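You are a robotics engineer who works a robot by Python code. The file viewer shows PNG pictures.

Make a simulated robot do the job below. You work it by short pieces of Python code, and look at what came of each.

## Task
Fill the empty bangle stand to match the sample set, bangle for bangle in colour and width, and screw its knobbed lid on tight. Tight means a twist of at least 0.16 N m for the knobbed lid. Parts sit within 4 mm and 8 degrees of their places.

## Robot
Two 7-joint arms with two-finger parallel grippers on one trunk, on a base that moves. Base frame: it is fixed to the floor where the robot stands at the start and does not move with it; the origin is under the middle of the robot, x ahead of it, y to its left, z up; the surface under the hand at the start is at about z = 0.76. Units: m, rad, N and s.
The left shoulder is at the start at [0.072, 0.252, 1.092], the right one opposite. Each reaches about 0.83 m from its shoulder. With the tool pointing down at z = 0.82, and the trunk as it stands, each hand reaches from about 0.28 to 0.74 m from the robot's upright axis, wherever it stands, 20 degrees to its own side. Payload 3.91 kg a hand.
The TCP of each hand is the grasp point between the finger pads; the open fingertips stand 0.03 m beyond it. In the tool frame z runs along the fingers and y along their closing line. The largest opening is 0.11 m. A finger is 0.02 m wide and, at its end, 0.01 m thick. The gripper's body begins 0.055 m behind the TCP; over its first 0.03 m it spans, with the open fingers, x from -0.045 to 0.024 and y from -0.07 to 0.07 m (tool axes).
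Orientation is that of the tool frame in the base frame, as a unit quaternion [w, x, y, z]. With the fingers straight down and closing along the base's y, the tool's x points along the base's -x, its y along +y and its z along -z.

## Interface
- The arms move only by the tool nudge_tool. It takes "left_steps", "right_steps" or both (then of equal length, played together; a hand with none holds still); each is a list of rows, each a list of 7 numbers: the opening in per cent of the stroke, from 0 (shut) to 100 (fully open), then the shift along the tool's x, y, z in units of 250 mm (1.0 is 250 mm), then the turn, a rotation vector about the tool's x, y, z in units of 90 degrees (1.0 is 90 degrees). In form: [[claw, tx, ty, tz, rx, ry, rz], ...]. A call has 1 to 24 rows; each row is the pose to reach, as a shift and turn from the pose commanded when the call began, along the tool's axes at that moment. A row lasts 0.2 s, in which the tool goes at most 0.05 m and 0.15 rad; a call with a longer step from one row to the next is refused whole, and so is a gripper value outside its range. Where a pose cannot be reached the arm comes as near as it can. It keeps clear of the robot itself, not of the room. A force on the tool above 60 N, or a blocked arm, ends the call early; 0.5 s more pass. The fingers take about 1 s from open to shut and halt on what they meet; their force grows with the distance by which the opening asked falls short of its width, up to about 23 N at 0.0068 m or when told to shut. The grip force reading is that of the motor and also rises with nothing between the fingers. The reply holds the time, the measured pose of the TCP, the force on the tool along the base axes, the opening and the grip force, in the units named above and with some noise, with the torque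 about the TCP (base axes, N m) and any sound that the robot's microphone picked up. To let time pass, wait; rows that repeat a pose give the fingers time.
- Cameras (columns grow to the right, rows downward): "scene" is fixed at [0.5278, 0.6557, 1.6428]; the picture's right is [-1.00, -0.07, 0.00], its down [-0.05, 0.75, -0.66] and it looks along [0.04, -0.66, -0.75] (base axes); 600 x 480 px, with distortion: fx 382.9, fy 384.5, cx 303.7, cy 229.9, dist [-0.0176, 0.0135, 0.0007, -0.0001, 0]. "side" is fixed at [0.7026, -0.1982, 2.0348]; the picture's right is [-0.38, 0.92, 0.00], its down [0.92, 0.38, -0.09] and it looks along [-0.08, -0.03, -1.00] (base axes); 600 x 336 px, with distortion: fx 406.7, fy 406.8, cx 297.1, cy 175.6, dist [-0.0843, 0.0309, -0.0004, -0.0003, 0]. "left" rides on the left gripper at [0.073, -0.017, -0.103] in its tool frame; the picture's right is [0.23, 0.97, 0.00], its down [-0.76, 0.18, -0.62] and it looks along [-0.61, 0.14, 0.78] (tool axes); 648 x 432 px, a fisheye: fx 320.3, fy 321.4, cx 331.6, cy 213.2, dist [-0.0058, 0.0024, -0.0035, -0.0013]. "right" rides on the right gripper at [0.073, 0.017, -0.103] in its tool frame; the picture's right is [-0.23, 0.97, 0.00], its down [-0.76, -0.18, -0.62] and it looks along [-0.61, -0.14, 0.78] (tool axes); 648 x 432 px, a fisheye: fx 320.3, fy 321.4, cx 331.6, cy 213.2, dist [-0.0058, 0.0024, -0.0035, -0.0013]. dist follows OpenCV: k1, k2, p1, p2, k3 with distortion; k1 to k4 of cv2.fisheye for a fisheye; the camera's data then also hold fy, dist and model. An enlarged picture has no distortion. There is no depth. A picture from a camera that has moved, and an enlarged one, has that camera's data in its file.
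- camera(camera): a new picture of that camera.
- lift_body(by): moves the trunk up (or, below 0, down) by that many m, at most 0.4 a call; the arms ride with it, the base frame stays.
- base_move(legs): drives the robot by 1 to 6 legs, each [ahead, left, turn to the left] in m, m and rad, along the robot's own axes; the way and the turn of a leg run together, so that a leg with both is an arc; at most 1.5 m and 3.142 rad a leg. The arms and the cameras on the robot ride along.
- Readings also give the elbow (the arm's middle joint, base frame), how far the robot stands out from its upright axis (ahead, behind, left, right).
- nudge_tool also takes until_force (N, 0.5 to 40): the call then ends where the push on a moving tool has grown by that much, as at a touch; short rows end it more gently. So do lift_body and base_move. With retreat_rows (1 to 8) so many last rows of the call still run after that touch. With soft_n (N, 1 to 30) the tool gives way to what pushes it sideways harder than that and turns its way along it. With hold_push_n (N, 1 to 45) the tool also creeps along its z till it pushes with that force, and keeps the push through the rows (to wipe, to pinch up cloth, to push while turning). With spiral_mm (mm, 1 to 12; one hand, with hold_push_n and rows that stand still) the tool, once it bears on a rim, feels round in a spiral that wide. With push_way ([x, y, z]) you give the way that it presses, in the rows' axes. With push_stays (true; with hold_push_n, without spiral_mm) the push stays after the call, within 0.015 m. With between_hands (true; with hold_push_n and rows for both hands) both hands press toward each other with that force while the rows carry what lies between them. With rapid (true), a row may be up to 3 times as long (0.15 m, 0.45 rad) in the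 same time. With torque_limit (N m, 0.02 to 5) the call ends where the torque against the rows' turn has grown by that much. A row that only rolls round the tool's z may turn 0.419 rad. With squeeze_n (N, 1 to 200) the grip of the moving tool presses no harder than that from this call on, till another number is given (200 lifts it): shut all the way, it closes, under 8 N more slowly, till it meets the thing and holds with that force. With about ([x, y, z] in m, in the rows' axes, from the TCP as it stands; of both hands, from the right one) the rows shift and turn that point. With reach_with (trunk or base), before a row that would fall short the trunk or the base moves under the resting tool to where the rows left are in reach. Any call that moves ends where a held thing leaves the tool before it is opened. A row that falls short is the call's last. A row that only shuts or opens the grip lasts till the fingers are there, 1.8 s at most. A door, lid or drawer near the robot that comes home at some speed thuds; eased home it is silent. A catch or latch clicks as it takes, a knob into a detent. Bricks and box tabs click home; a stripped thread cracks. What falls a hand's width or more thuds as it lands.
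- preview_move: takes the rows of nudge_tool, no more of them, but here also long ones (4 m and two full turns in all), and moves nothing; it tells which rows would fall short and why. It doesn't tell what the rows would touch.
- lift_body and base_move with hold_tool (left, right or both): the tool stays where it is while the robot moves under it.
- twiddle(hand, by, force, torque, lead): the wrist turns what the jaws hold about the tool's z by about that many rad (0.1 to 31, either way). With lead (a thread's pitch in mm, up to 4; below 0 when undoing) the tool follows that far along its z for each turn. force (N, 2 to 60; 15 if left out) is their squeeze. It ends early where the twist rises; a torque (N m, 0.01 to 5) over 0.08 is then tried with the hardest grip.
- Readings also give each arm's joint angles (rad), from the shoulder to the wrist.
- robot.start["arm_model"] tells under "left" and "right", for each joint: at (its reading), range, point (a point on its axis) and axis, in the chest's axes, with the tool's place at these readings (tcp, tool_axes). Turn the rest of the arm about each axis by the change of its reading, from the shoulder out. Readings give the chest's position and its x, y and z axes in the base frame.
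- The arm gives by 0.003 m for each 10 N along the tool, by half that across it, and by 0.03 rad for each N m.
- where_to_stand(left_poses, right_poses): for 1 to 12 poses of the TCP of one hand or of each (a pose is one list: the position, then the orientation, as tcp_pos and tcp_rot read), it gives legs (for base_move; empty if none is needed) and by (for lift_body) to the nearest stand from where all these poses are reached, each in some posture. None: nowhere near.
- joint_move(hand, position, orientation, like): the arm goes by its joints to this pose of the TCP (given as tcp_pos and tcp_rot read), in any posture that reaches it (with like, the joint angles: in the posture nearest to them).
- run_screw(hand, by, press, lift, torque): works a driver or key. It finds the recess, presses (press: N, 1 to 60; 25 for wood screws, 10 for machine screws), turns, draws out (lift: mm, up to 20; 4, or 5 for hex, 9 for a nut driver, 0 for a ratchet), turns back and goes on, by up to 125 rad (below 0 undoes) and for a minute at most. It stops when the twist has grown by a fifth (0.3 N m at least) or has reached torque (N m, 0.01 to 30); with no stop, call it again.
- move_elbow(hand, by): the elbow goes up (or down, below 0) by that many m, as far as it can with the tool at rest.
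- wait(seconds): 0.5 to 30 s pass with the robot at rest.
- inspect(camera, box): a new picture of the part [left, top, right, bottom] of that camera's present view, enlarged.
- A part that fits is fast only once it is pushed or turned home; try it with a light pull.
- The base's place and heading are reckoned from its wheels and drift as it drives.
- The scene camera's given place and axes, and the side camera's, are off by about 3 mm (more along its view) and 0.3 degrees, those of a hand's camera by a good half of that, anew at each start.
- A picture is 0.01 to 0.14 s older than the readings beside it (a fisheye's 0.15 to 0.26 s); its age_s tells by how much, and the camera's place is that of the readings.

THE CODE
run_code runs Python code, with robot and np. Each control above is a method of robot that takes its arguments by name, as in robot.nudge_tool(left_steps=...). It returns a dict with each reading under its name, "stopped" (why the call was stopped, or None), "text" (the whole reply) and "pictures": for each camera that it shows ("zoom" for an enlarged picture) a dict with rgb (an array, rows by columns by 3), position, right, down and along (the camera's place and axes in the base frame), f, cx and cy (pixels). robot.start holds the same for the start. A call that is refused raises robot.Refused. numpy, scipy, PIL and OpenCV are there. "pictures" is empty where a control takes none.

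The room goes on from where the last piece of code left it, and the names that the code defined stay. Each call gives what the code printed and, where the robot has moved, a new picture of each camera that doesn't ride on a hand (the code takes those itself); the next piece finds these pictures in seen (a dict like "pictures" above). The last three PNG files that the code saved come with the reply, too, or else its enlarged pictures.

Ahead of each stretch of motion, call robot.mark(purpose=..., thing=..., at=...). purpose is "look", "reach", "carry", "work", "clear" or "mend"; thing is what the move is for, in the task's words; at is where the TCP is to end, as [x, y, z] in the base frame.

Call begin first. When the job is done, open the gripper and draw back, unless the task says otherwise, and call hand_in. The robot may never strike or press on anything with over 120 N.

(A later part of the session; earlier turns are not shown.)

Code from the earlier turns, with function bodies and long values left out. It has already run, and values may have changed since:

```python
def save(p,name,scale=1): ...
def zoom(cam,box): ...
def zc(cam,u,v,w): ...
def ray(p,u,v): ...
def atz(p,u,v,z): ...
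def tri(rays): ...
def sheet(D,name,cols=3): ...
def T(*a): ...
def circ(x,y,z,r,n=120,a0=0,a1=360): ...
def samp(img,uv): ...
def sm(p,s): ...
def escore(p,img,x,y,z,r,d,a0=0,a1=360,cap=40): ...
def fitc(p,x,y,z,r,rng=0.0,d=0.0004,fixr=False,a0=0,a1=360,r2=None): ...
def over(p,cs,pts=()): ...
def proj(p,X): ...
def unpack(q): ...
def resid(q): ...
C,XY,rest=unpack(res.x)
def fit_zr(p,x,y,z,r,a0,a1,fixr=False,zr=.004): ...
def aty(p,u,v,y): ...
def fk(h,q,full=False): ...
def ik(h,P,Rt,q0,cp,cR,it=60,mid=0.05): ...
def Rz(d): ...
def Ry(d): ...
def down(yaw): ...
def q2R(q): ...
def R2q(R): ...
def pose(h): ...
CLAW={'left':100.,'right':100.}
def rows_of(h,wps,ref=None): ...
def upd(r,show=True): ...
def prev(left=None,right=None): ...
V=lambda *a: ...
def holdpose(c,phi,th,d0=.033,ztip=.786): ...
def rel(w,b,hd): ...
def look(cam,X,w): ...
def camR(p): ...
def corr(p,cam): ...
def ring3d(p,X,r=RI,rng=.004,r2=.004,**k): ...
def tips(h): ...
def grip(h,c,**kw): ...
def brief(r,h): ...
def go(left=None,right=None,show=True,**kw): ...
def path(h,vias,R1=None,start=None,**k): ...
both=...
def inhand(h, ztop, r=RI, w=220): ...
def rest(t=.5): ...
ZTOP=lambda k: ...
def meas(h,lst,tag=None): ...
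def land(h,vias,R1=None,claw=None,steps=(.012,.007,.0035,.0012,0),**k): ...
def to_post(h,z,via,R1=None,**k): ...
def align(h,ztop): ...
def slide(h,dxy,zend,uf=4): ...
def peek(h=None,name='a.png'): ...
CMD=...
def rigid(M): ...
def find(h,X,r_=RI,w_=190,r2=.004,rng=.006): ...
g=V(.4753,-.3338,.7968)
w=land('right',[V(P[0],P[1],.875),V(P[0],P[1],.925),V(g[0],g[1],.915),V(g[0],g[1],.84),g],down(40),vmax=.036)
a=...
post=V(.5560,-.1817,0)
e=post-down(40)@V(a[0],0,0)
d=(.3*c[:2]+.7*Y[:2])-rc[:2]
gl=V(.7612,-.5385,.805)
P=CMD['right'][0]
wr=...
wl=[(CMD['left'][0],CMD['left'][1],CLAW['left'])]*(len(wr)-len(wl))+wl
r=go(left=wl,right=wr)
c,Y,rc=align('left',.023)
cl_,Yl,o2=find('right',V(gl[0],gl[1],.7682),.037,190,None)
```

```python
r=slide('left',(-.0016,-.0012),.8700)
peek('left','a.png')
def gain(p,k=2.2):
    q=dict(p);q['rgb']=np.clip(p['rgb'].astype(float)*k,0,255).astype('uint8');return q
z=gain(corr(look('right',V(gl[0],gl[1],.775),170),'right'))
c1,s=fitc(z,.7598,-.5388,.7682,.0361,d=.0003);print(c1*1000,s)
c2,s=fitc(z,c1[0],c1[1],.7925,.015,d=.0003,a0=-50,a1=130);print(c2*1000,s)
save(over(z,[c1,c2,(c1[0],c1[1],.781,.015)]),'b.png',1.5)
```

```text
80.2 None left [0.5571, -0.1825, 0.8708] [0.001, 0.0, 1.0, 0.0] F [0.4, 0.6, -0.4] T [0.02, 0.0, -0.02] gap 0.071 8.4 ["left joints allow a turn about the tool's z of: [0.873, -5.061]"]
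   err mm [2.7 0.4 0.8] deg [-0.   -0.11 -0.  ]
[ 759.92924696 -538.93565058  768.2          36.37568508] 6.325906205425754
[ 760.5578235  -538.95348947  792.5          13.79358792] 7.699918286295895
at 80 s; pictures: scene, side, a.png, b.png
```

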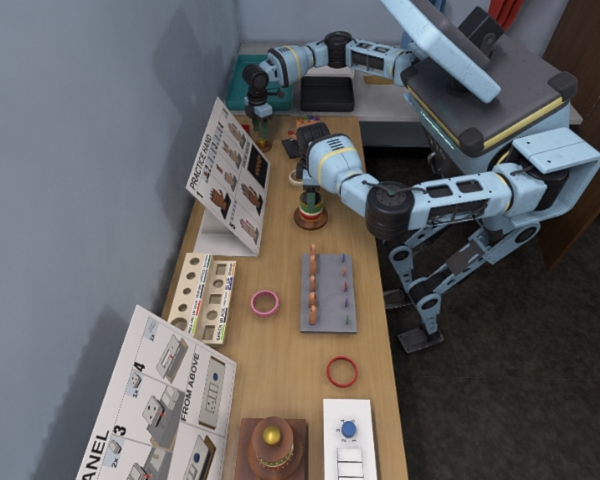

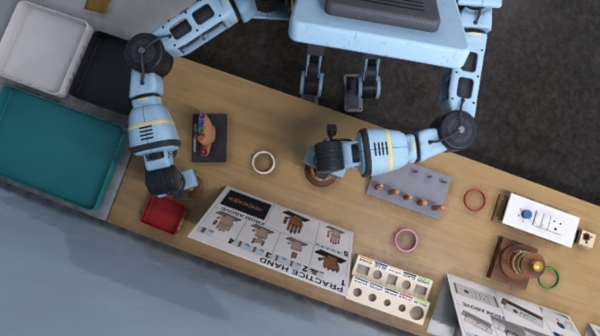

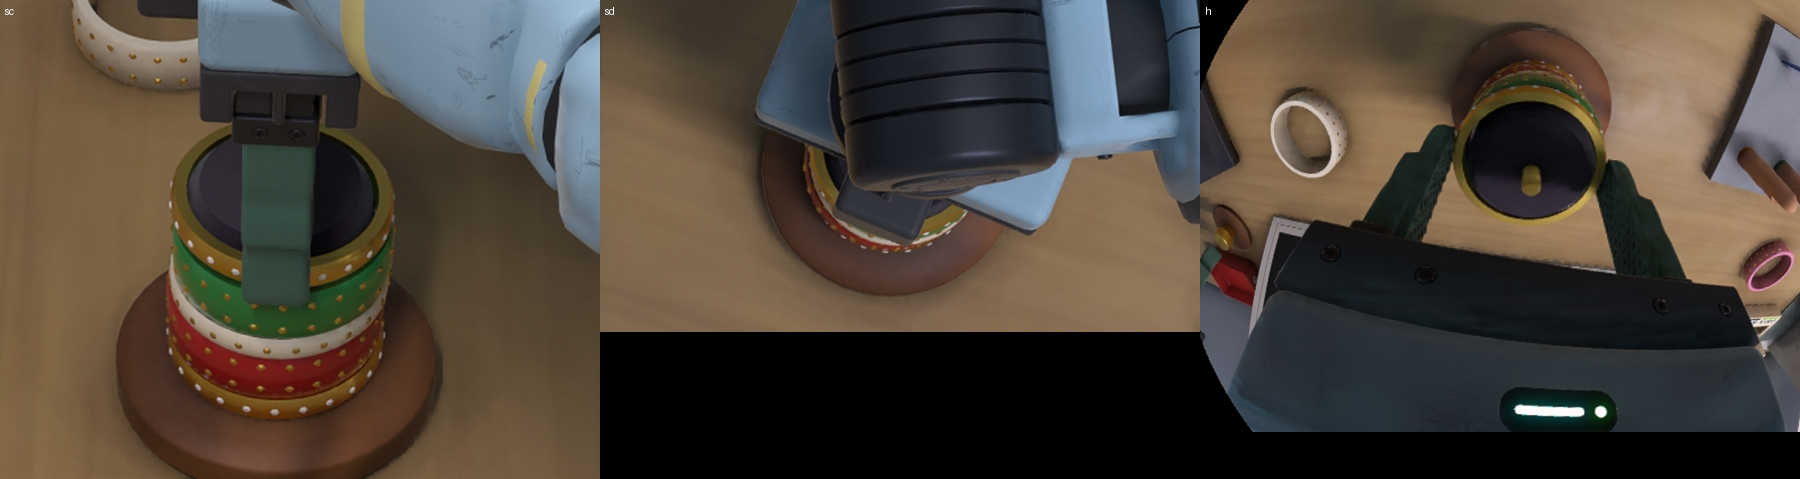

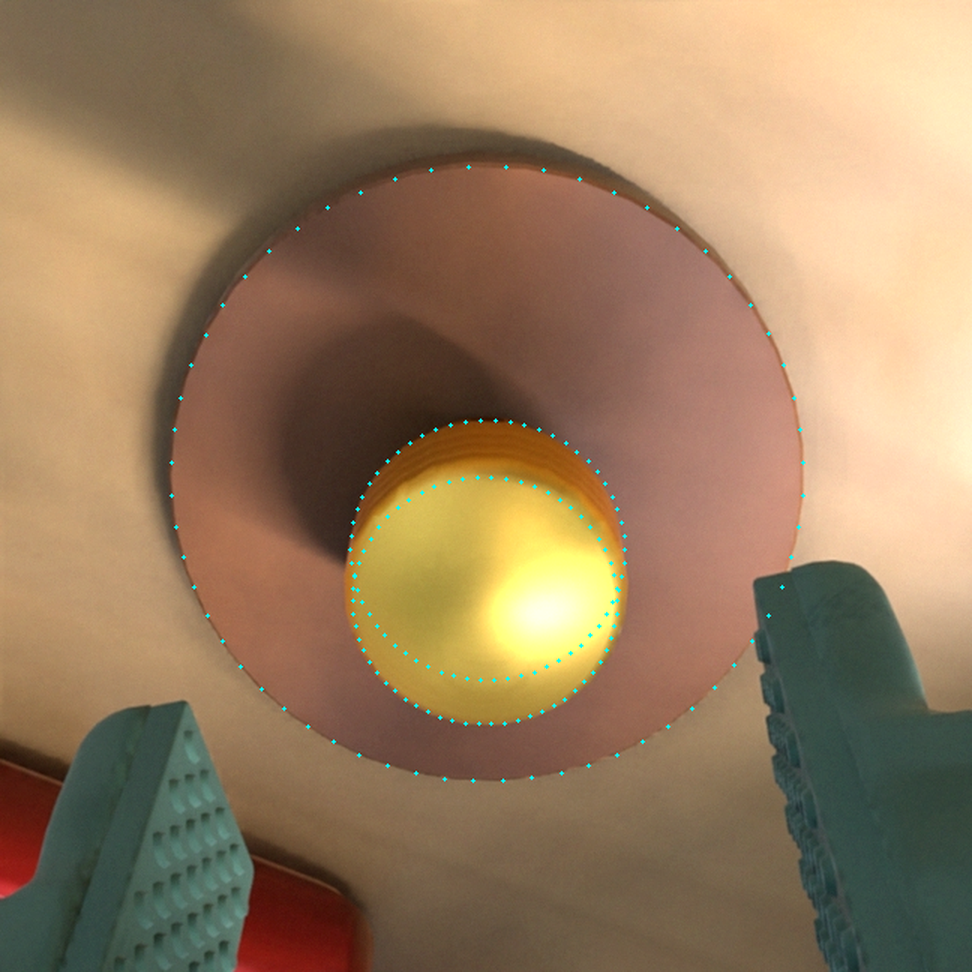

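```python
post=V(.5563,-.1827,0)
PHI,TH,D0=-20,50,.0275
ZC0=.780+.01*np.sin(np.radians(TH))
def holdrow(u,zend):
    P,R=holdpose(post,PHI*u,TH*u,d0=D0*min(1,u*1.6)+.004*np.sin(np.pi*u),ztip=.840+(zend-.840)*u**1.5)
    return (P,R,82+(63.5-82)*max(0,(u-.6)/.4))
us=np.cumsum([.4,.8,1,1,1,1,1,.9,.7,.4,.15]);us/=us[-1]
wl=[holdrow(u,ZC0+.008) for u in us]
gl=V(.7601,-.5388,.805)
Ph,Rh=holdpose(post,PHI,TH,D0,ZC0)
wrp=[(gl,down(40),46)]*len(wl)+[(V(gl[0],gl[1],.95),down(40),30),(post+[0,0,.95],down(40),30),(post+[0,0,.895],down(40),30)]+[(post+[0,0,.895],down(y),35) for y in(0,-50,40,100,160,220)]
prev(left=wl+[(Ph,Rh,63.5)]*9,right=wrp)
```

```text
right hand would fall short: row 20 (row 20: joint 3, 7 at its end (1 is at the shoulder); short by 0.002 m and 0.698 rad; the last pose is in reach with the trunk moved by 0.15 m; with reach_with the robot looks for a place from which the rows are in reach)
--
at 80 s; pictures: scene, side
```

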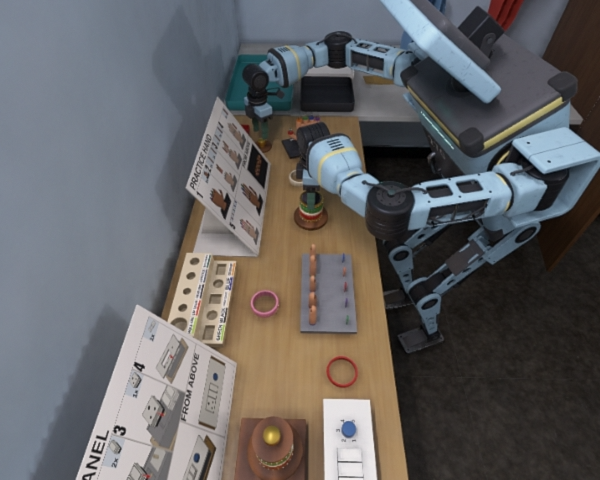

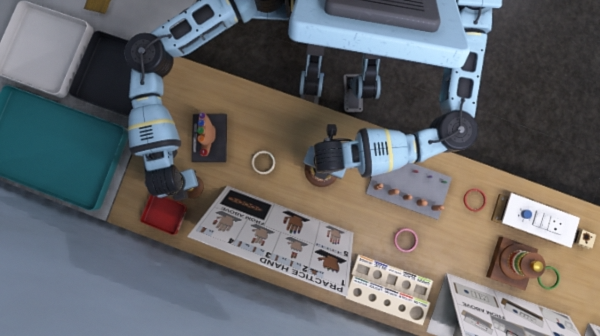

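```python
robot.mark(purpose='clear',thing='narrow gold bangle (left one)',at=CMD['left'][0].tolist())
r=grip('left',82)
CMD['left']=(CMD['left'][0]+[.0018,.0003,.0005],CMD['left'][1])
robot.mark(purpose='reach',thing='knobbed lid (left hand to the foot of the bangle stand)',at=gl.tolist())
wr=land('right',[gl+[0,0,.0005]],steps=(.007,.004,.0015,0),n=len(wl)-3)
r=go(left=wl,right=wr)
if r['stopped'] is None and np.abs(pose('right')[0]-gl).max()<.0025:
    r=grip('right',0,squeeze_n=18)
    zpick=r['right_tcp_pos'][2]
brief(r,'left')
peek('left','a.png');both('b.png')
```

```text
80.8 None left [0.5571, -0.1826, 0.8708] [0.001, 0.0, 1.0, 0.0] F [0.6, 0.0, -0.3] T [0.02, -0.02, 0.03] gap 0.0902 0.1 ["left joints allow a turn about the tool's z of: [0.873, -5.061]"]
83.4 None left [0.5082, -0.164, 0.816] [0.414, 0.157, 0.894, -0.072] F [0.3, 0.2, -0.4] T [0.01, 0.01, -0.03] gap 0.0705 0.1 ["left joints allow a turn about the tool's z of: [1.571, -5.061]", "right joints allow a turn about the tool's z of: [2.967, -2.793]"]
   err mm [-0.7  1.4  1.1] deg [0.18 0.27 0.11]
83.4 None right [0.759, -0.5398, 0.8035] [0.0, -0.342, 0.94, 0.002] F [-0.7, -0.2, 0.5] T [0.01, 0.01, -0.01] gap 0.0506 0.1 ["left joints allow a turn about the tool's z of: [1.571, -5.061]", "right joints allow a turn about the tool's z of: [2.967, -2.793]"]
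   err mm [-1.1 -1.  -2. ] deg [ 0.22  0.08 -0.01]
84.6 None right [0.7592, -0.5396, 0.8035] [0.0, -0.342, 0.94, 0.002] F [-0.1, -0.8, -0.5] T [-0.01, 0.0, 0.01] gap 0.0287 17.3 ["right joints allow a turn about the tool's z of: [2.967, -2.793]"]
84.6 None left [0.5083, -0.164, 0.816] [0.414, 0.157, 0.894, -0.072] F [1.1, 1.2, 0.5] T [0.02, 0.02, 0.02] gap 0.0705 0.0 ["right joints allow a turn about the tool's z of: [2.967, -2.793]"]
at 85 s; pictures: scene, side, a.png, b.png
```

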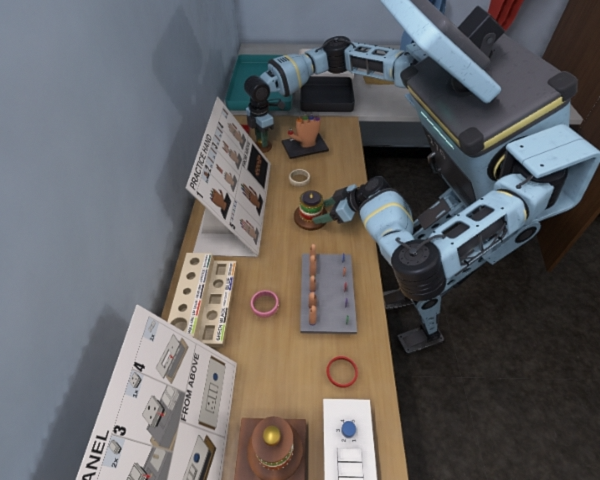

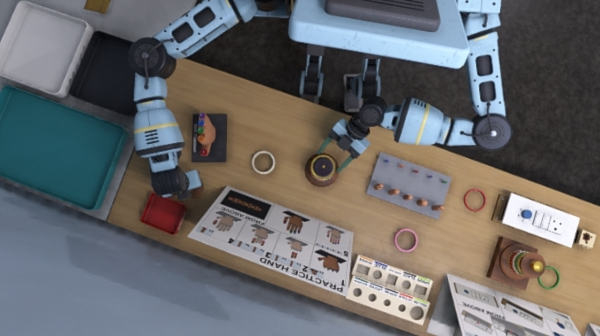

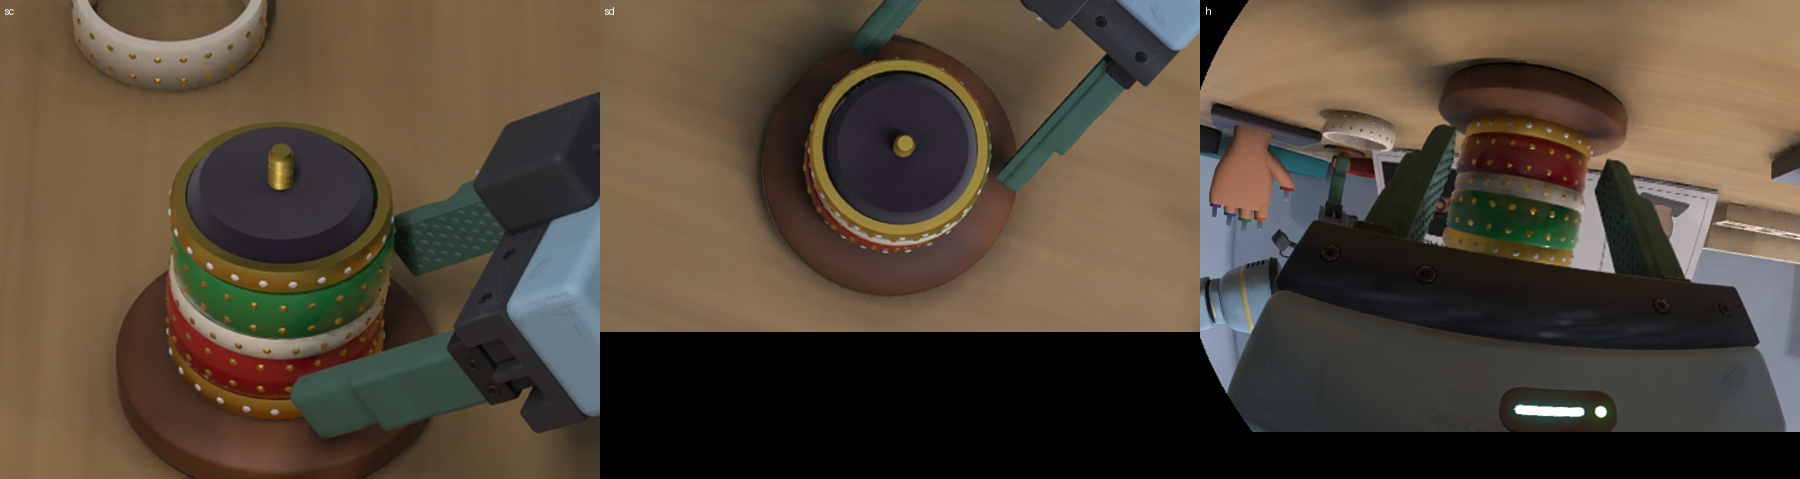

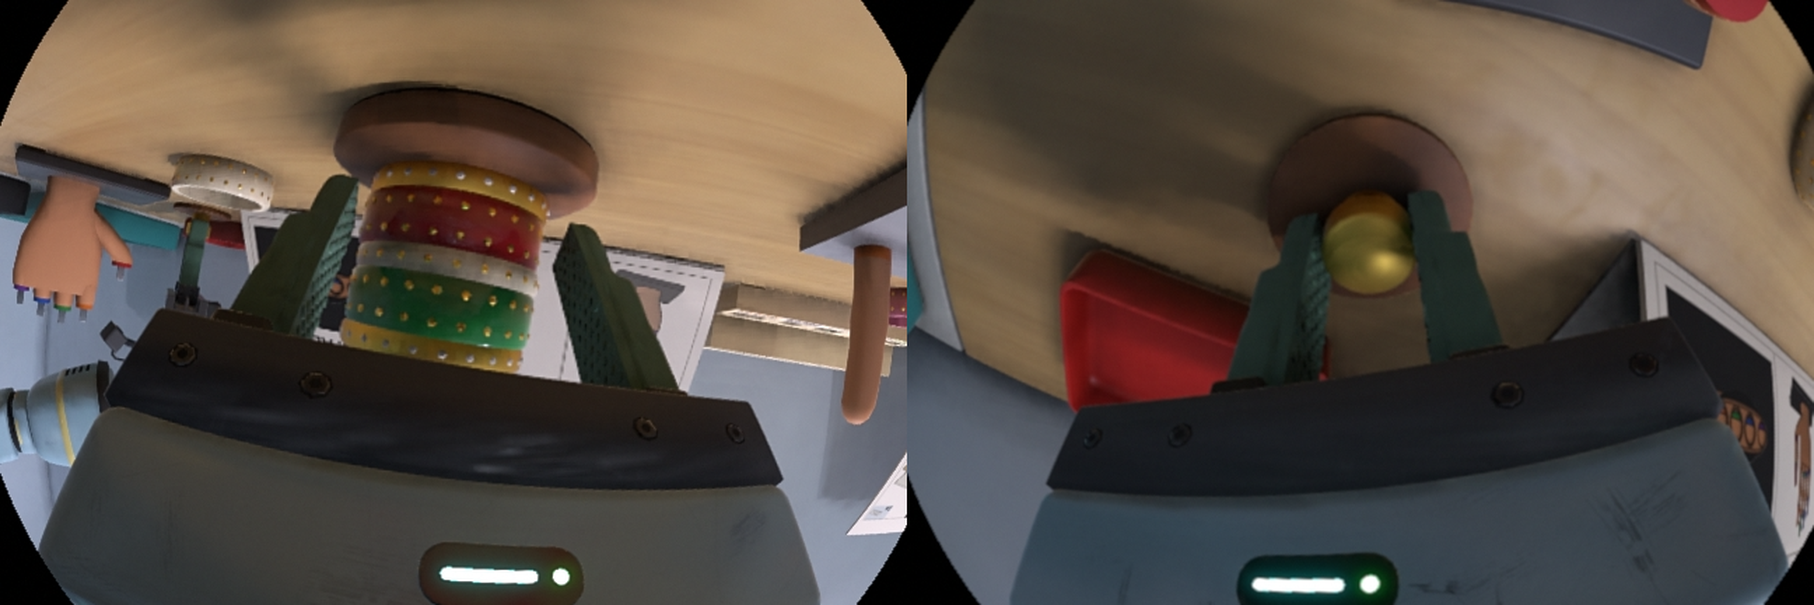

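```python
zsd=corr(look('side',V(*XY['post'],.82),80),'side')
for uv in((398,179),(272,54)):print('tip rel',((Rz(-PHI)@(atz(zsd,*uv,.804)-V(*XY['post'],0)))*1000).round(1))
RL=.0365
def lid_inhand():
    P,R=pose('right');z=gain(corr(look('right',P+R@V(0,0,.033),210),'right'),1.8)
    X=P+R@V(0,0,zpick-.7682+.0007)
    c,s=fitc(z,*X,RL,rng=.003,d=.0003);a=R.T@(c[:3]-P);print('lid in tool',(a*1000).round(2),c[3]*1000,round(s,1));return a,c,over(z,[c])
a,c,im=lid_inhand();save(im,'c.png')
YW=130
robot.mark(purpose='carry',thing='knobbed lid',at=[post[0],post[1],.905])
e=post-down(YW)@V(np.clip(a[0],-.0015,.0015),0,0)
w=land('right',[V(gl[0],gl[1],.95),V(.665,-.40,.965),e+[0,0,.965],e+[0,0,.921]],down(YW),steps=(.006,.002,0),vmax=.038,rot=(.25,.95),wmax=.14);print(len(w),[p.round(3).tolist() for p,_,_ in w[::2]])
r=go(right=w)
r=rest();brief(r,'right');brief(r,'left')
a,c,im=lid_inhand()
XL=V(*XY['post'],pose('right')[0][2]-zpick+.7682)
q1=corr(look('scene',XL,56),'scene');q2=corr(look('side',XL,70),'side')
sheet({'h':im,'sc':over(q1,[(*XL,RL)]),'sd':over(q2,[(*XL,RL)])},'a.png')
```

```text
tip rel [-22.8  36.5 804. ]
tip rel [-26.3 -36.4 804. ]
lid in tool [-1.29 -1.23 36.  ] 36.63371734111566 4.9
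22 [[0.76, -0.539, 0.811], [0.759, -0.537, 0.852], [0.749, -0.523, 0.913], [0.724, -0.485, 0.954], [0.689, -0.434, 0.961], [0.657, -0.38, 0.964], [0.628, -0.324, 0.965], [0.599, -0.268, 0.964], [0.572, -0.213, 0.956], [0.557, -0.184, 0.932], [0.557, -0.184, 0.923]]
89.3 None right [0.5564, -0.1823, 0.9203] [-0.001, 0.906, -0.423, 0.0] F [-0.3, 0.6, -0.3] T [-0.03, 0.03, 0.01] gap 0.0287 16.5 ["right joints allow a turn about the tool's z of: [3.491, -2.269]"]
   err mm [-0.7  1.4 -0.7] deg [ 0.1  -0.05 -0.05]
89.8 None right [0.5563, -0.1824, 0.9203] [-0.001, 0.906, -0.423, 0.0] F [0.6, -0.3, -0.6] T [0.0, 0.0, -0.03] gap 0.0287 17.3 []
89.8 None left [0.5084, -0.1641, 0.8156] [0.413, 0.158, 0.894, -0.072] F [0.6, 0.0, -0.3] T [0.0, 0.0, -0.02] gap 0.0705 0.0 []
lid in tool [ 1.11 -0.74 36.  ] 36.60764746949332 7.1
at 90 s; pictures: scene, side, c.png, a.png
```

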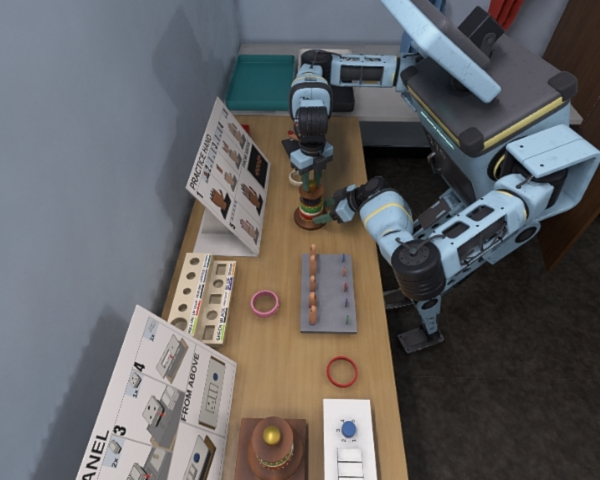

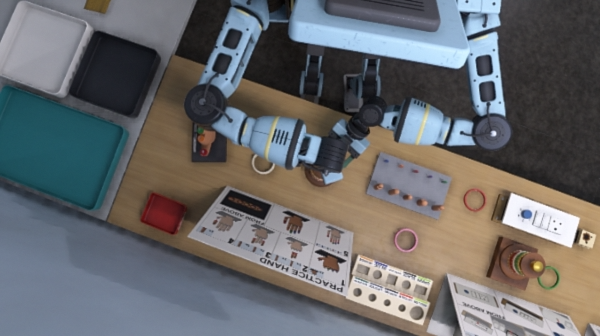

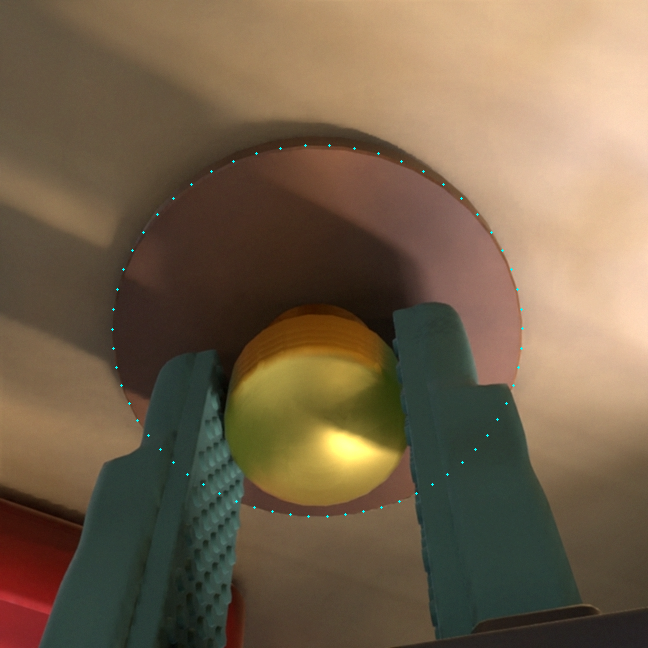

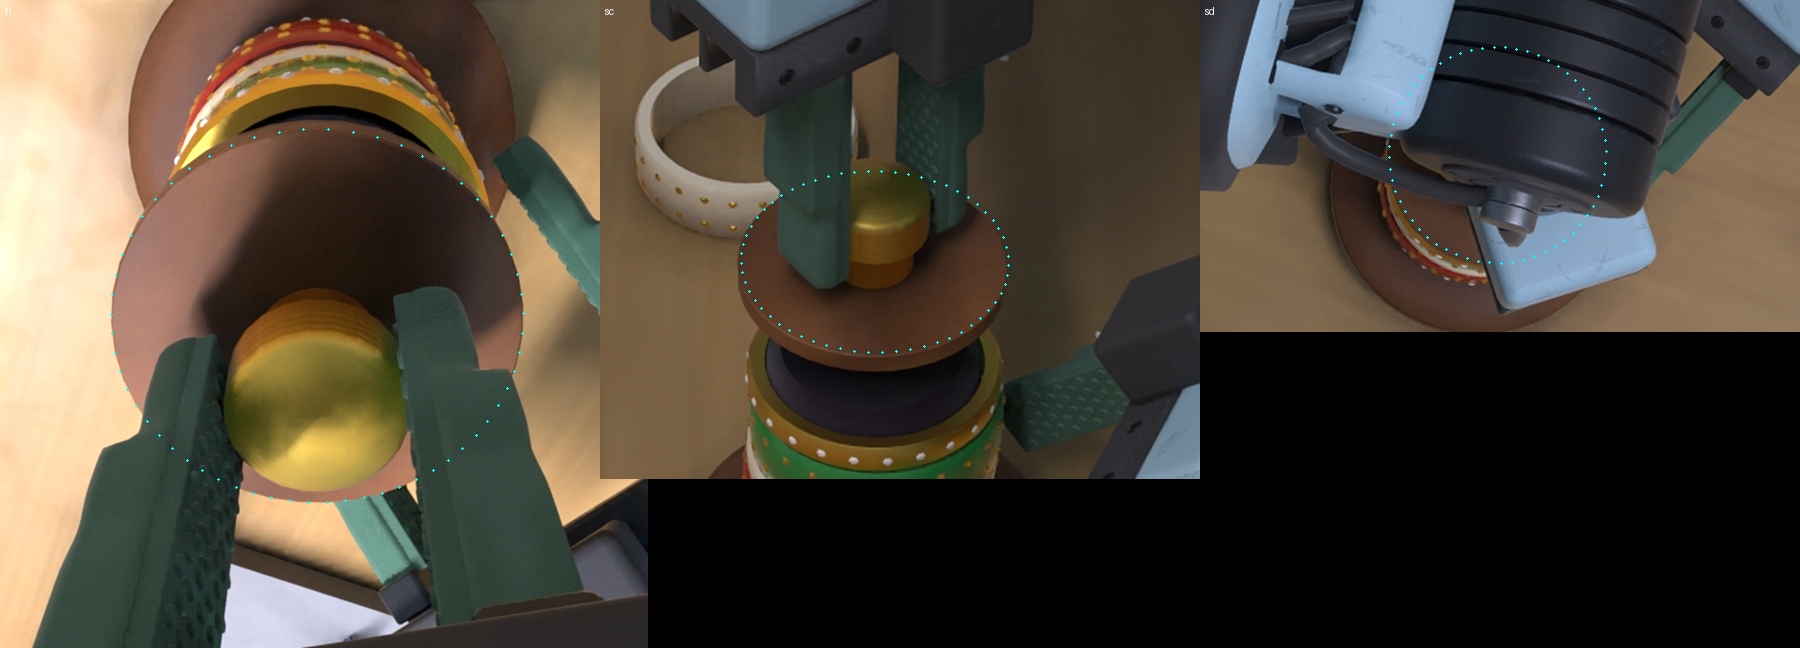

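```python
both('b.png')
P,R=pose('right');p=robot.camera(camera='right')['pictures']['right']
print(R.T@(p['position']-P),(R.T@camR(p)).round(4))
print({k:v for k,v in im['raw'].items() if k in('f','cx','cy')})
q1g=gain(q1,1.8);q2=corr(look('side',XL,50),'side');q2g=gain(q2,1.8)
c1,s=fitc(q1g,XL[0]+.0005,XL[1]+.0008,XL[2],RL,d=.0003);print('scene',((c1[:3]-XL)*1000).round(2),c1[3],s)
zb=gain(corr(look('right',V(post[0],post[1],.80),220),'right'),1.5)
cb,s=fitc(zb,post[0],post[1],.7748,.0536,d=.0004,a0=215,a1=410,fixr=True);print('foot',cb*1000,'lid',c*1000)
sheet({'sc':over(q1g,[c1]),'sd':over(q2g,[(*XL,RL)]),'h':over(zb,[cb])},'a.png')
save(over(q2g,[(*XL,RL)]),'c.png',2.5)
```

```text
[ 0.07299393  0.01627635 -0.10399148] [[-0.2276 -0.7618 -0.6066]
 [ 0.9738 -0.1789 -0.1406]
 [-0.0015 -0.6227  0.7825]]
{'f': 865.9, 'cx': 319.8, 'cy': 500.6}
scene [0.67 0.77 0.  ] 0.036532107293275 4.387077738186984
foot [ 556.61741476 -182.35680325  774.8          53.6       ] lid [ 557.60570277 -182.71143271  884.30007202   36.60764747]
at 90 s; pictures: b.png, a.png, c.png
```

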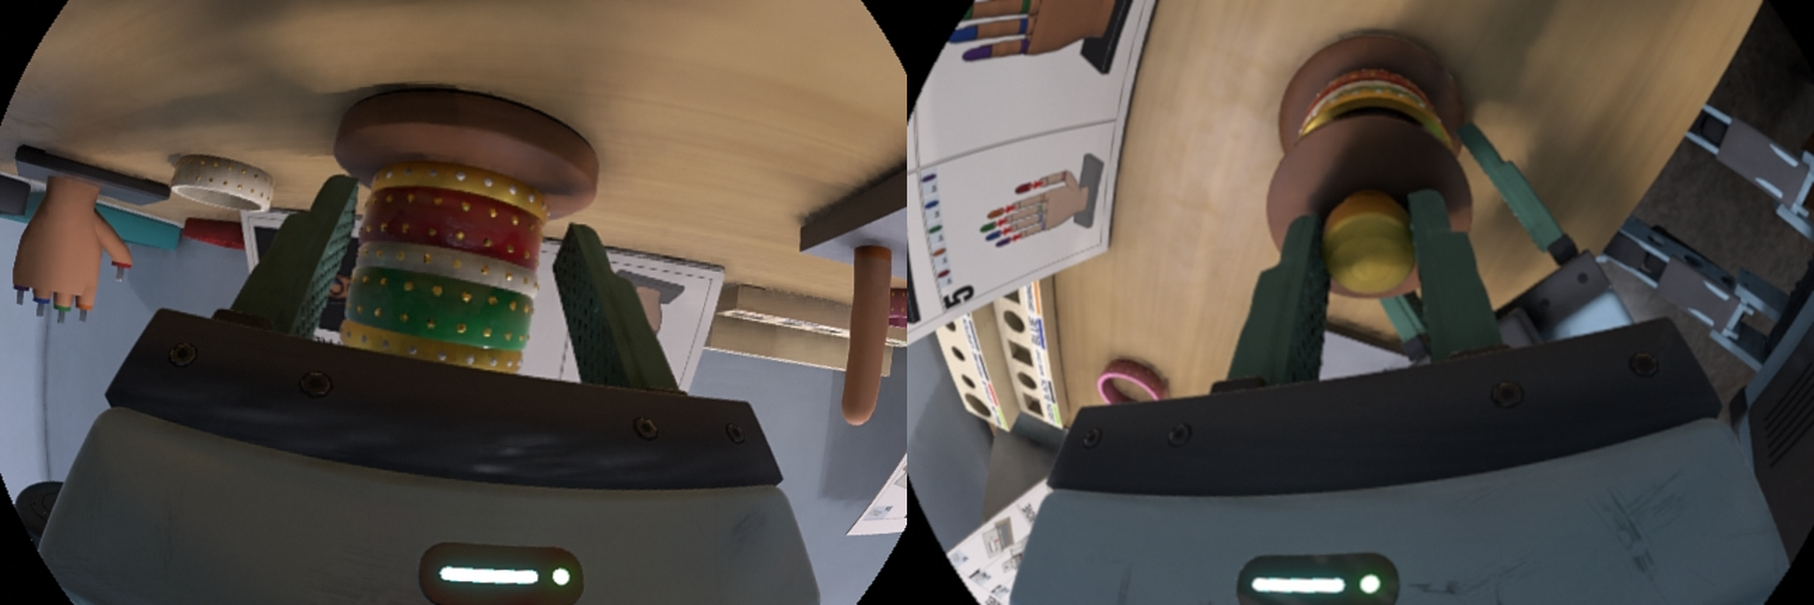

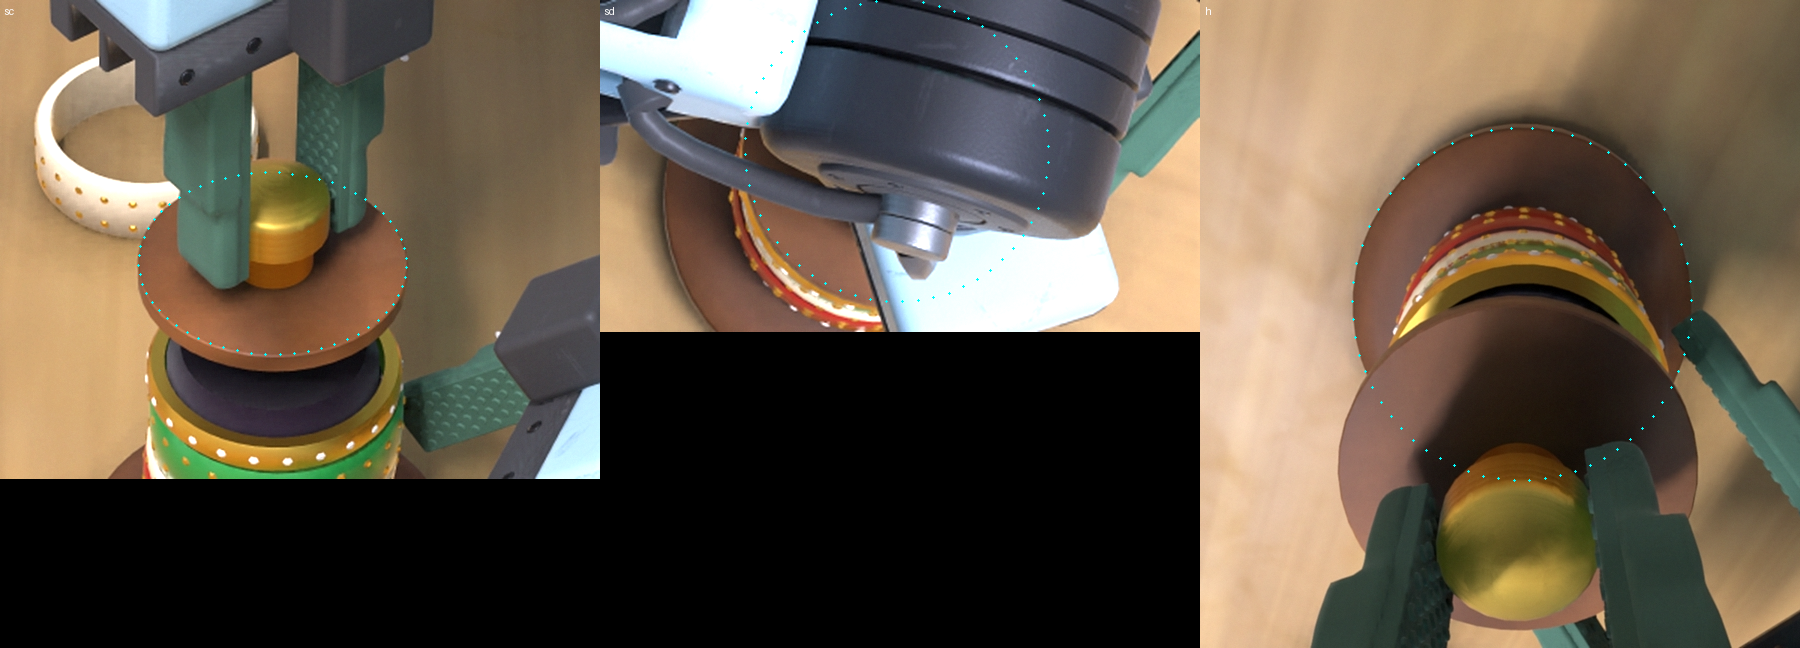

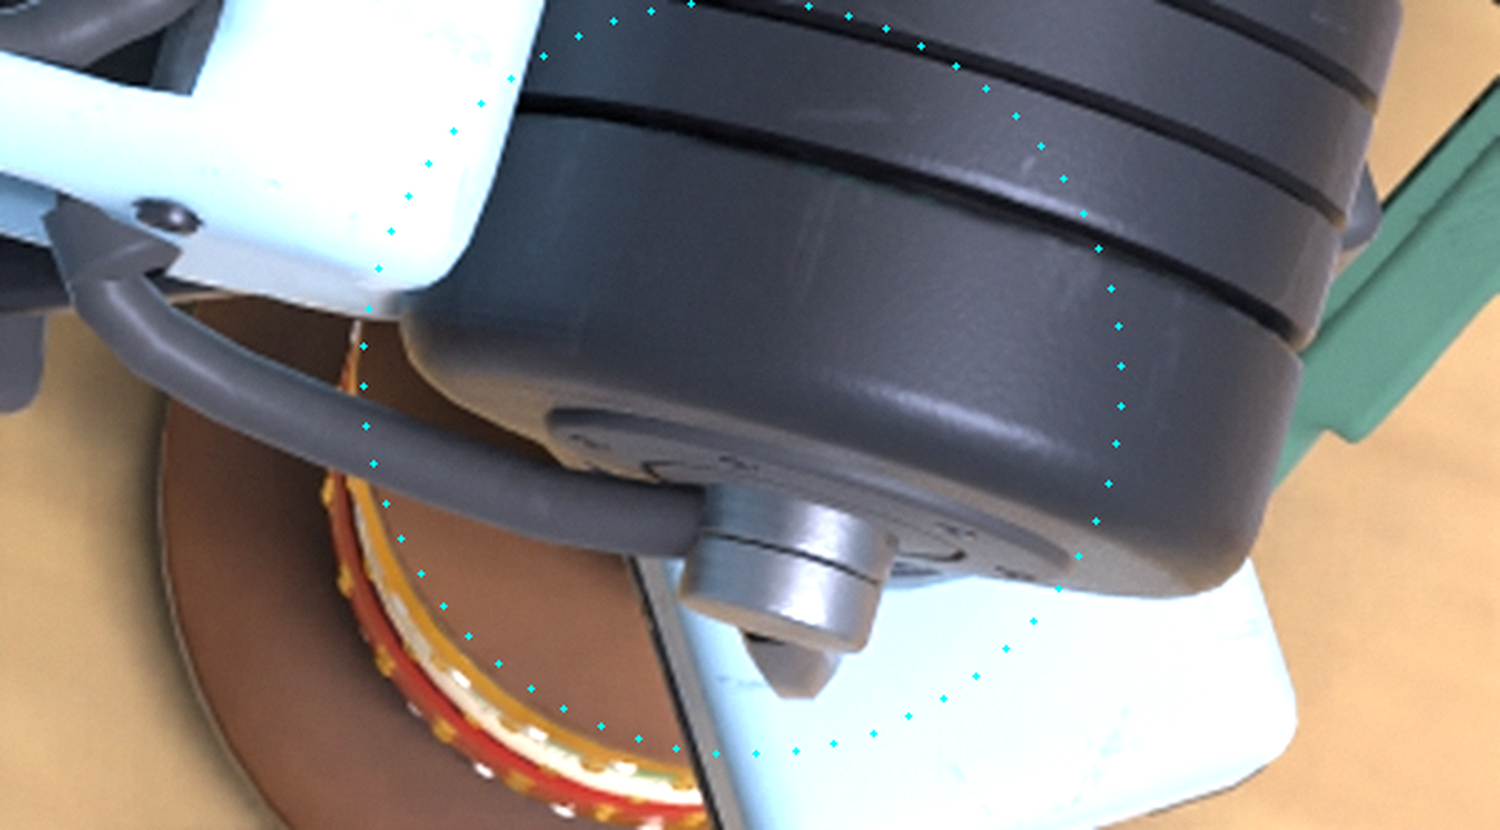

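```python
def campose(h):
    p=robot.camera(camera=h)['pictures'][h];P,R=pose(h)
    return np.array(p['position'])-R@V(.073,.017 if h=='right' else -.017,-.1035)
P,R=CMD['left'];dirn=Rz(PHI)[:,0]
robot.mark(purpose='work',thing='bangle stand (hold its foot)',at=(P+dirn*.0045-[0,0,.009]).tolist())
w=[(P+dirn*.0045*min(1,(i+1)/2)-[0,0,dz],R,CLAW['left']) for i,dz in enumerate((.002,.0045,.0065,.008,.009,.010,.011,.012))]
r=go(left=w,until_force=3)
def press(h,n,rows=4,**kw):
    R=pose(h)[1]
    r=robot.nudge_tool(**{h+'_steps':[[CLAW[h],0,0,0,0,0,0]]*rows},hold_push_n=n,push_way=(R.T@V(0,0,-1)).tolist(),**kw);upd(r,False);CMD[h]=pose(h);brief(r,h);return r
if r['stopped'] is not None:
    r=press('left',12,push_stays=True)
peek('left','a.png');print(campose('right'),pose('right')[0])
```

```text
91.7 None left [0.5129, -0.1658, 0.8051] [0.413, 0.158, 0.894, -0.072] F [0.5, -0.4, -0.1] T [0.0, 0.03, 0.0] gap 0.0705 0.0 ["left joints allow a turn about the tool's z of: [1.396, -4.887]"]
   err mm [-0.2  1.2  2.2] deg [0.24 0.37 0.  ]
[ 0.55695047 -0.18203161  0.92049279] [ 0.5565 -0.1825  0.9201]
at 92 s; pictures: scene, side, a.png
```

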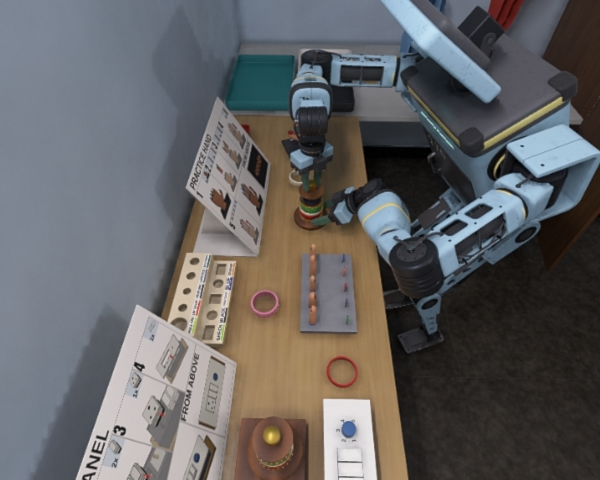

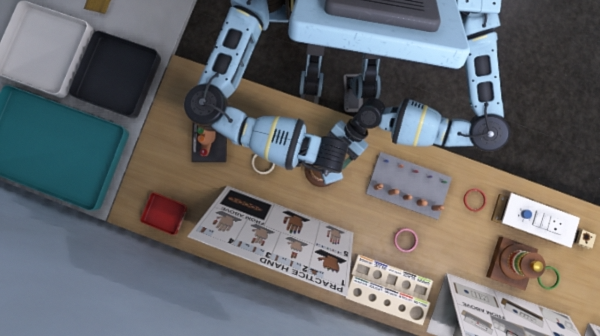

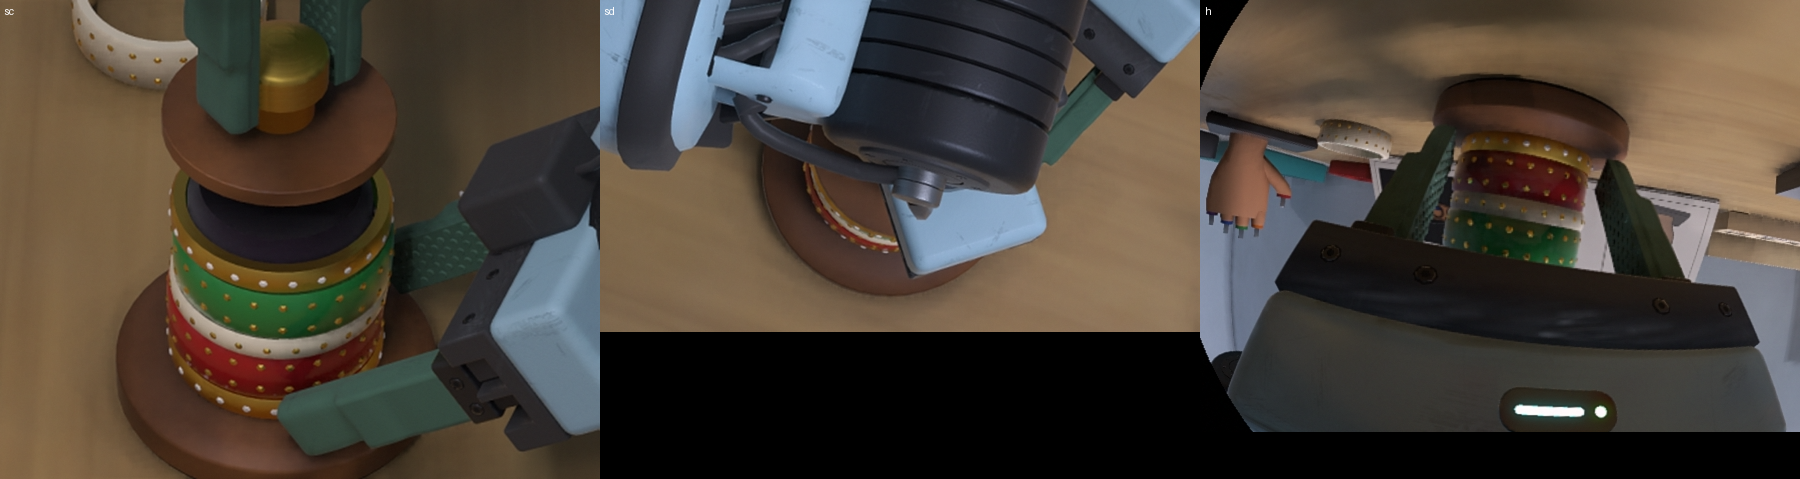

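```python
r=press('left',12,rows=5,push_stays=True)
peek('left','a.png');print(campose('right'),pose('right')[0])
XL=V(*XY['post'],campose('right')[2]-.036)
q1g=gain(corr(look('scene',XL,56),'scene'),1.8)
c1,s=fitc(q1g,XL[0]+.0005,XL[1]+.0003,XL[2],RL,d=.0003);print('scene lid',((c1[:3]-XL)*1000).round(2),c1[3],s)
def foot():
    X=V(*XY['post'],.7748);q=gain(corr(look('scene',X,64),'scene'),1.5)
    c,s=fitc(q,*X,.0536,d=.0004,a0=-30,a1=120,fixr=True);print('foot shift',((c[:3]-X)*1000).round(2))
foot()
```

```text
92.3 None left [0.5136, -0.1656, 0.805] [0.412, 0.158, 0.894, -0.074] F [-1.0, -0.2, 5.9] T [-0.02, -0.07, 0.01] gap 0.0703 0.7 ['left hand out of reach, approached as far as the arm can: row 1 (row 1: joint 5 at its end (1 is at the shoulder); short by 0.0 m and 0.0 rad)', "left joints allow a turn about the tool's z of: [0.0, 0.0]"]
[ 0.55665047 -0.18213161  0.92069279] [ 0.5562 -0.1825  0.9202]
scene lid [0.49 0.21 0.  ] 0.036592918323181095 4.358020764602564
foot shift [0.11 0.19 0.  ]
at 92 s; pictures: scene, side, a.png
```

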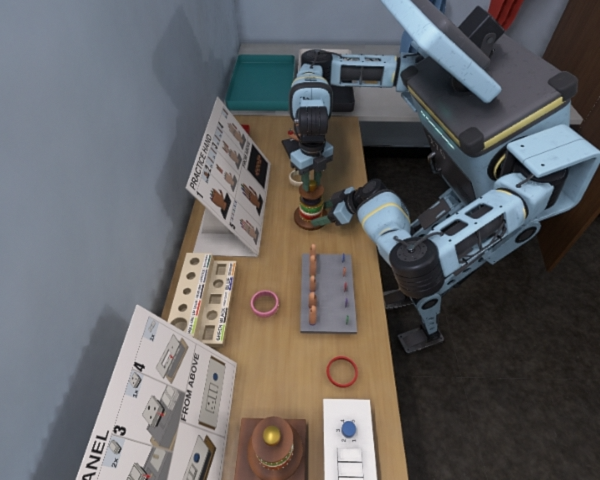

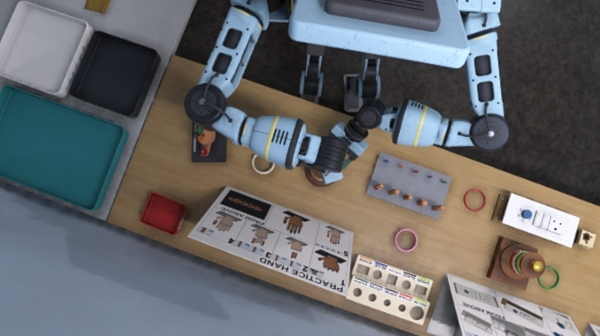

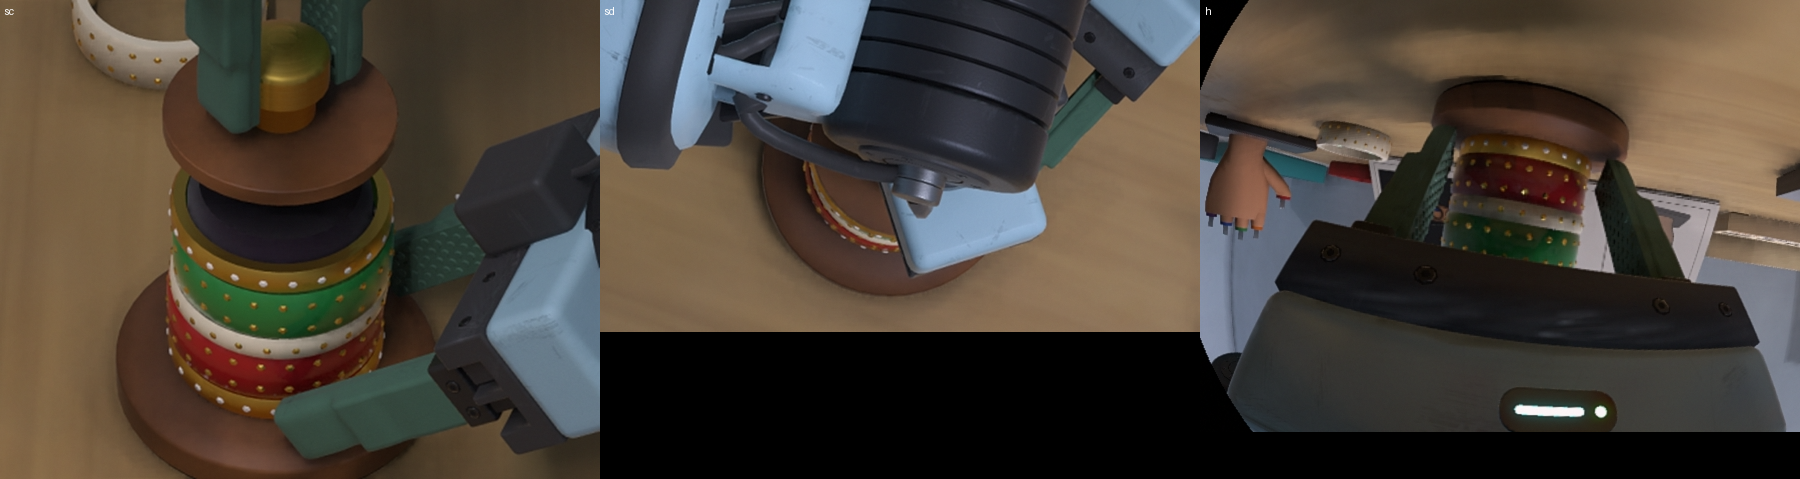

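```python
r=rest();print(r['text'])
q=np.array(r['left_joint angles']);cp=np.array(r['chest position']);cR=np.array(r['chest axes']).T
p_,r_,pts,axs=fk('left',q,True);J=np.r_[np.cross(axs,p_-pts).T,axs.T];nv=np.linalg.svd(J)[2][-1]
de=(fk('left',q+nv*.1,True)[2][3]-pts[3]);print('null',nv.round(2),(cR@de).round(4))
P,R=pose('left')
prev(left=[(P-[0,0,.004],R,63.5)])
```

```text
t: 92.8
left_tcp_pos: [0.5135, -0.1655, 0.8049]
left_tcp_rot: [0.413, 0.157, 0.894, -0.073]
left_ft_force: [-0.7, -0.4, 4.6]
left_mean force: [-1.41, 0.0, 5.62]
left_still pressing with: 12
left_wrist_torque: [0.03, -0.09, 0.02]
left_finger_gap: 0.0704
left_finger_force: 1.0
left_joint angles: [1.857, 0.36, -1.881, 2.096, -2.861, 1.1, -1.689]
left_elbow: [0.3236, 0.1772, 1.0044]
right_tcp_pos: [0.5561, -0.1824, 0.9202]
right_tcp_rot: [-0.001, 0.906, -0.423, 0.0]
right_ft_force: [0.2, 0.2, -2.1]
right_mean force: [0.25, -0.18, -0.86]
right_wrist_torque: [0.03, -0.01, 0.04]
right_finger_gap: 0.0287
right_finger_force: 16.6
right_joint angles: [2.098, 0.442, -1.508, 1.784, 1.58, -1.632, -0.586]
right_elbow: [0.5614, -0.4907, 1.0915]
trunk travel left (down, up): [-0.356, 0.159]
robot x, y, heading: [0.0777, -0.2716, 0.34]
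stands out: [0.545, 0.305, 0.408, 0.427]
chest position: [0.1261, -0.2537, 1.1014]
chest axes: [[0.814, 0.2862, -0.5055], [-0.3317, 0.9434, -0.0001], [0.4768, 0.1677, 0.8629]]
null [ 0.54 -0.16 -0.54 -0.    0.01 -0.16  0.61] [ 0.0064 -0.0027  0.015 ]
left hand would fall short: row 1 (row 1: joint 5 at its end (1 is at the shoulder); short by 0.004 m and 0.0 rad; another posture of the arm reaches the last pose; with reach_with the robot looks for a place from which the rows are in reach)
--
at 93 s; pictures: scene, side
```

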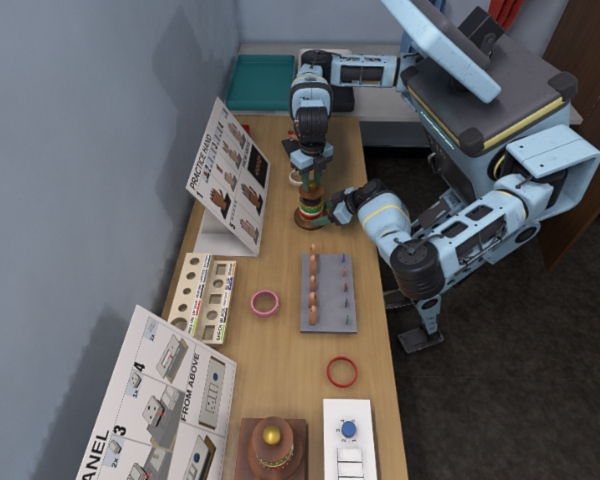

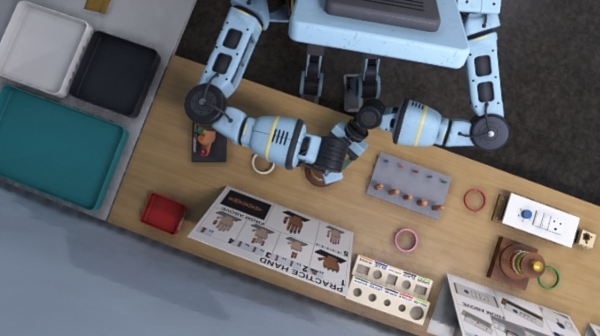

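```python
R=pose('left')[1]
r=robot.nudge_tool(left_steps=[[CLAW['left'],0,0,0,0,a_/90,0] for a_ in(1.2,2.3,3,3,3)],about=[.01,0,.03],hold_push_n=12,push_way=(R.T@V(0,0,-1)).tolist(),push_stays=True);upd(r);CMD['left']=pose('left')
peek('left','a.png');print(campose('right'),pose('right')[0])
XL=V(*XY['post'],campose('right')[2]-.036)
q1g=gain(corr(look('scene',XL,56),'scene'),1.8)
c1,s=fitc(q1g,XL[0]+.0005,XL[1]+.0003,XL[2],RL,d=.0003);print('scene lid',((c1[:3]-XL)*1000).round(2),c1[3],s)
foot()
```

```text
t: 94.0
left_tcp_pos: [0.513, -0.1652, 0.8056]
left_tcp_rot: [0.395, 0.159, 0.902, -0.069]
left_ft_force: [-4.4, 1.7, 11.2]
left_mean force: [-3.87, 1.15, 12.95]
left_still pressing with: 12
left_wrist_torque: [0.02, -0.08, 0.01]
left_finger_gap: 0.0707
left_finger_force: 1.6
left_joint angles: [1.88, 0.347, -1.878, 2.084, -2.787, 1.096, -1.714]
left_elbow: [0.3282, 0.1739, 1.0131]
right_tcp_pos: [0.5569, -0.1816, 0.9202]
right_tcp_rot: [0.0, 0.906, -0.423, 0.001]
right_ft_force: [-0.8, -0.5, -1.1]
right_mean force: [-0.14, 0.08, -0.83]
right_wrist_torque: [0.0, 0.01, 0.01]
right_finger_gap: 0.0287
right_finger_force: 16.5
right_joint angles: [2.096, 0.44, -1.508, 1.784, 1.58, -1.63, -0.586]
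right_elbow: [0.5614, -0.4907, 1.0915]
left joints allow a turn about the tool's z of: [2.094, -5.236]
trunk travel left (down, up): [-0.356, 0.159]
robot x, y, heading: [0.0777, -0.2716, 0.34]
stands out: [0.545, 0.305, 0.404, 0.427]
chest position: [0.126, -0.254, 1.1009]
chest axes: [[0.8143, 0.2862, -0.505], [-0.3317, 0.9434, -0.0002], [0.4763, 0.1677, 0.8631]]
[ 0.55745062 -0.18240675  0.92098229] [ 0.5569 -0.1816  0.9202]
scene lid [0.07 0.62 0.  ] 0.03651504818579754 4.413932238706975
foot shift [0.13 0.13 0.  ]
at 94 s; pictures: scene, side, a.png
```

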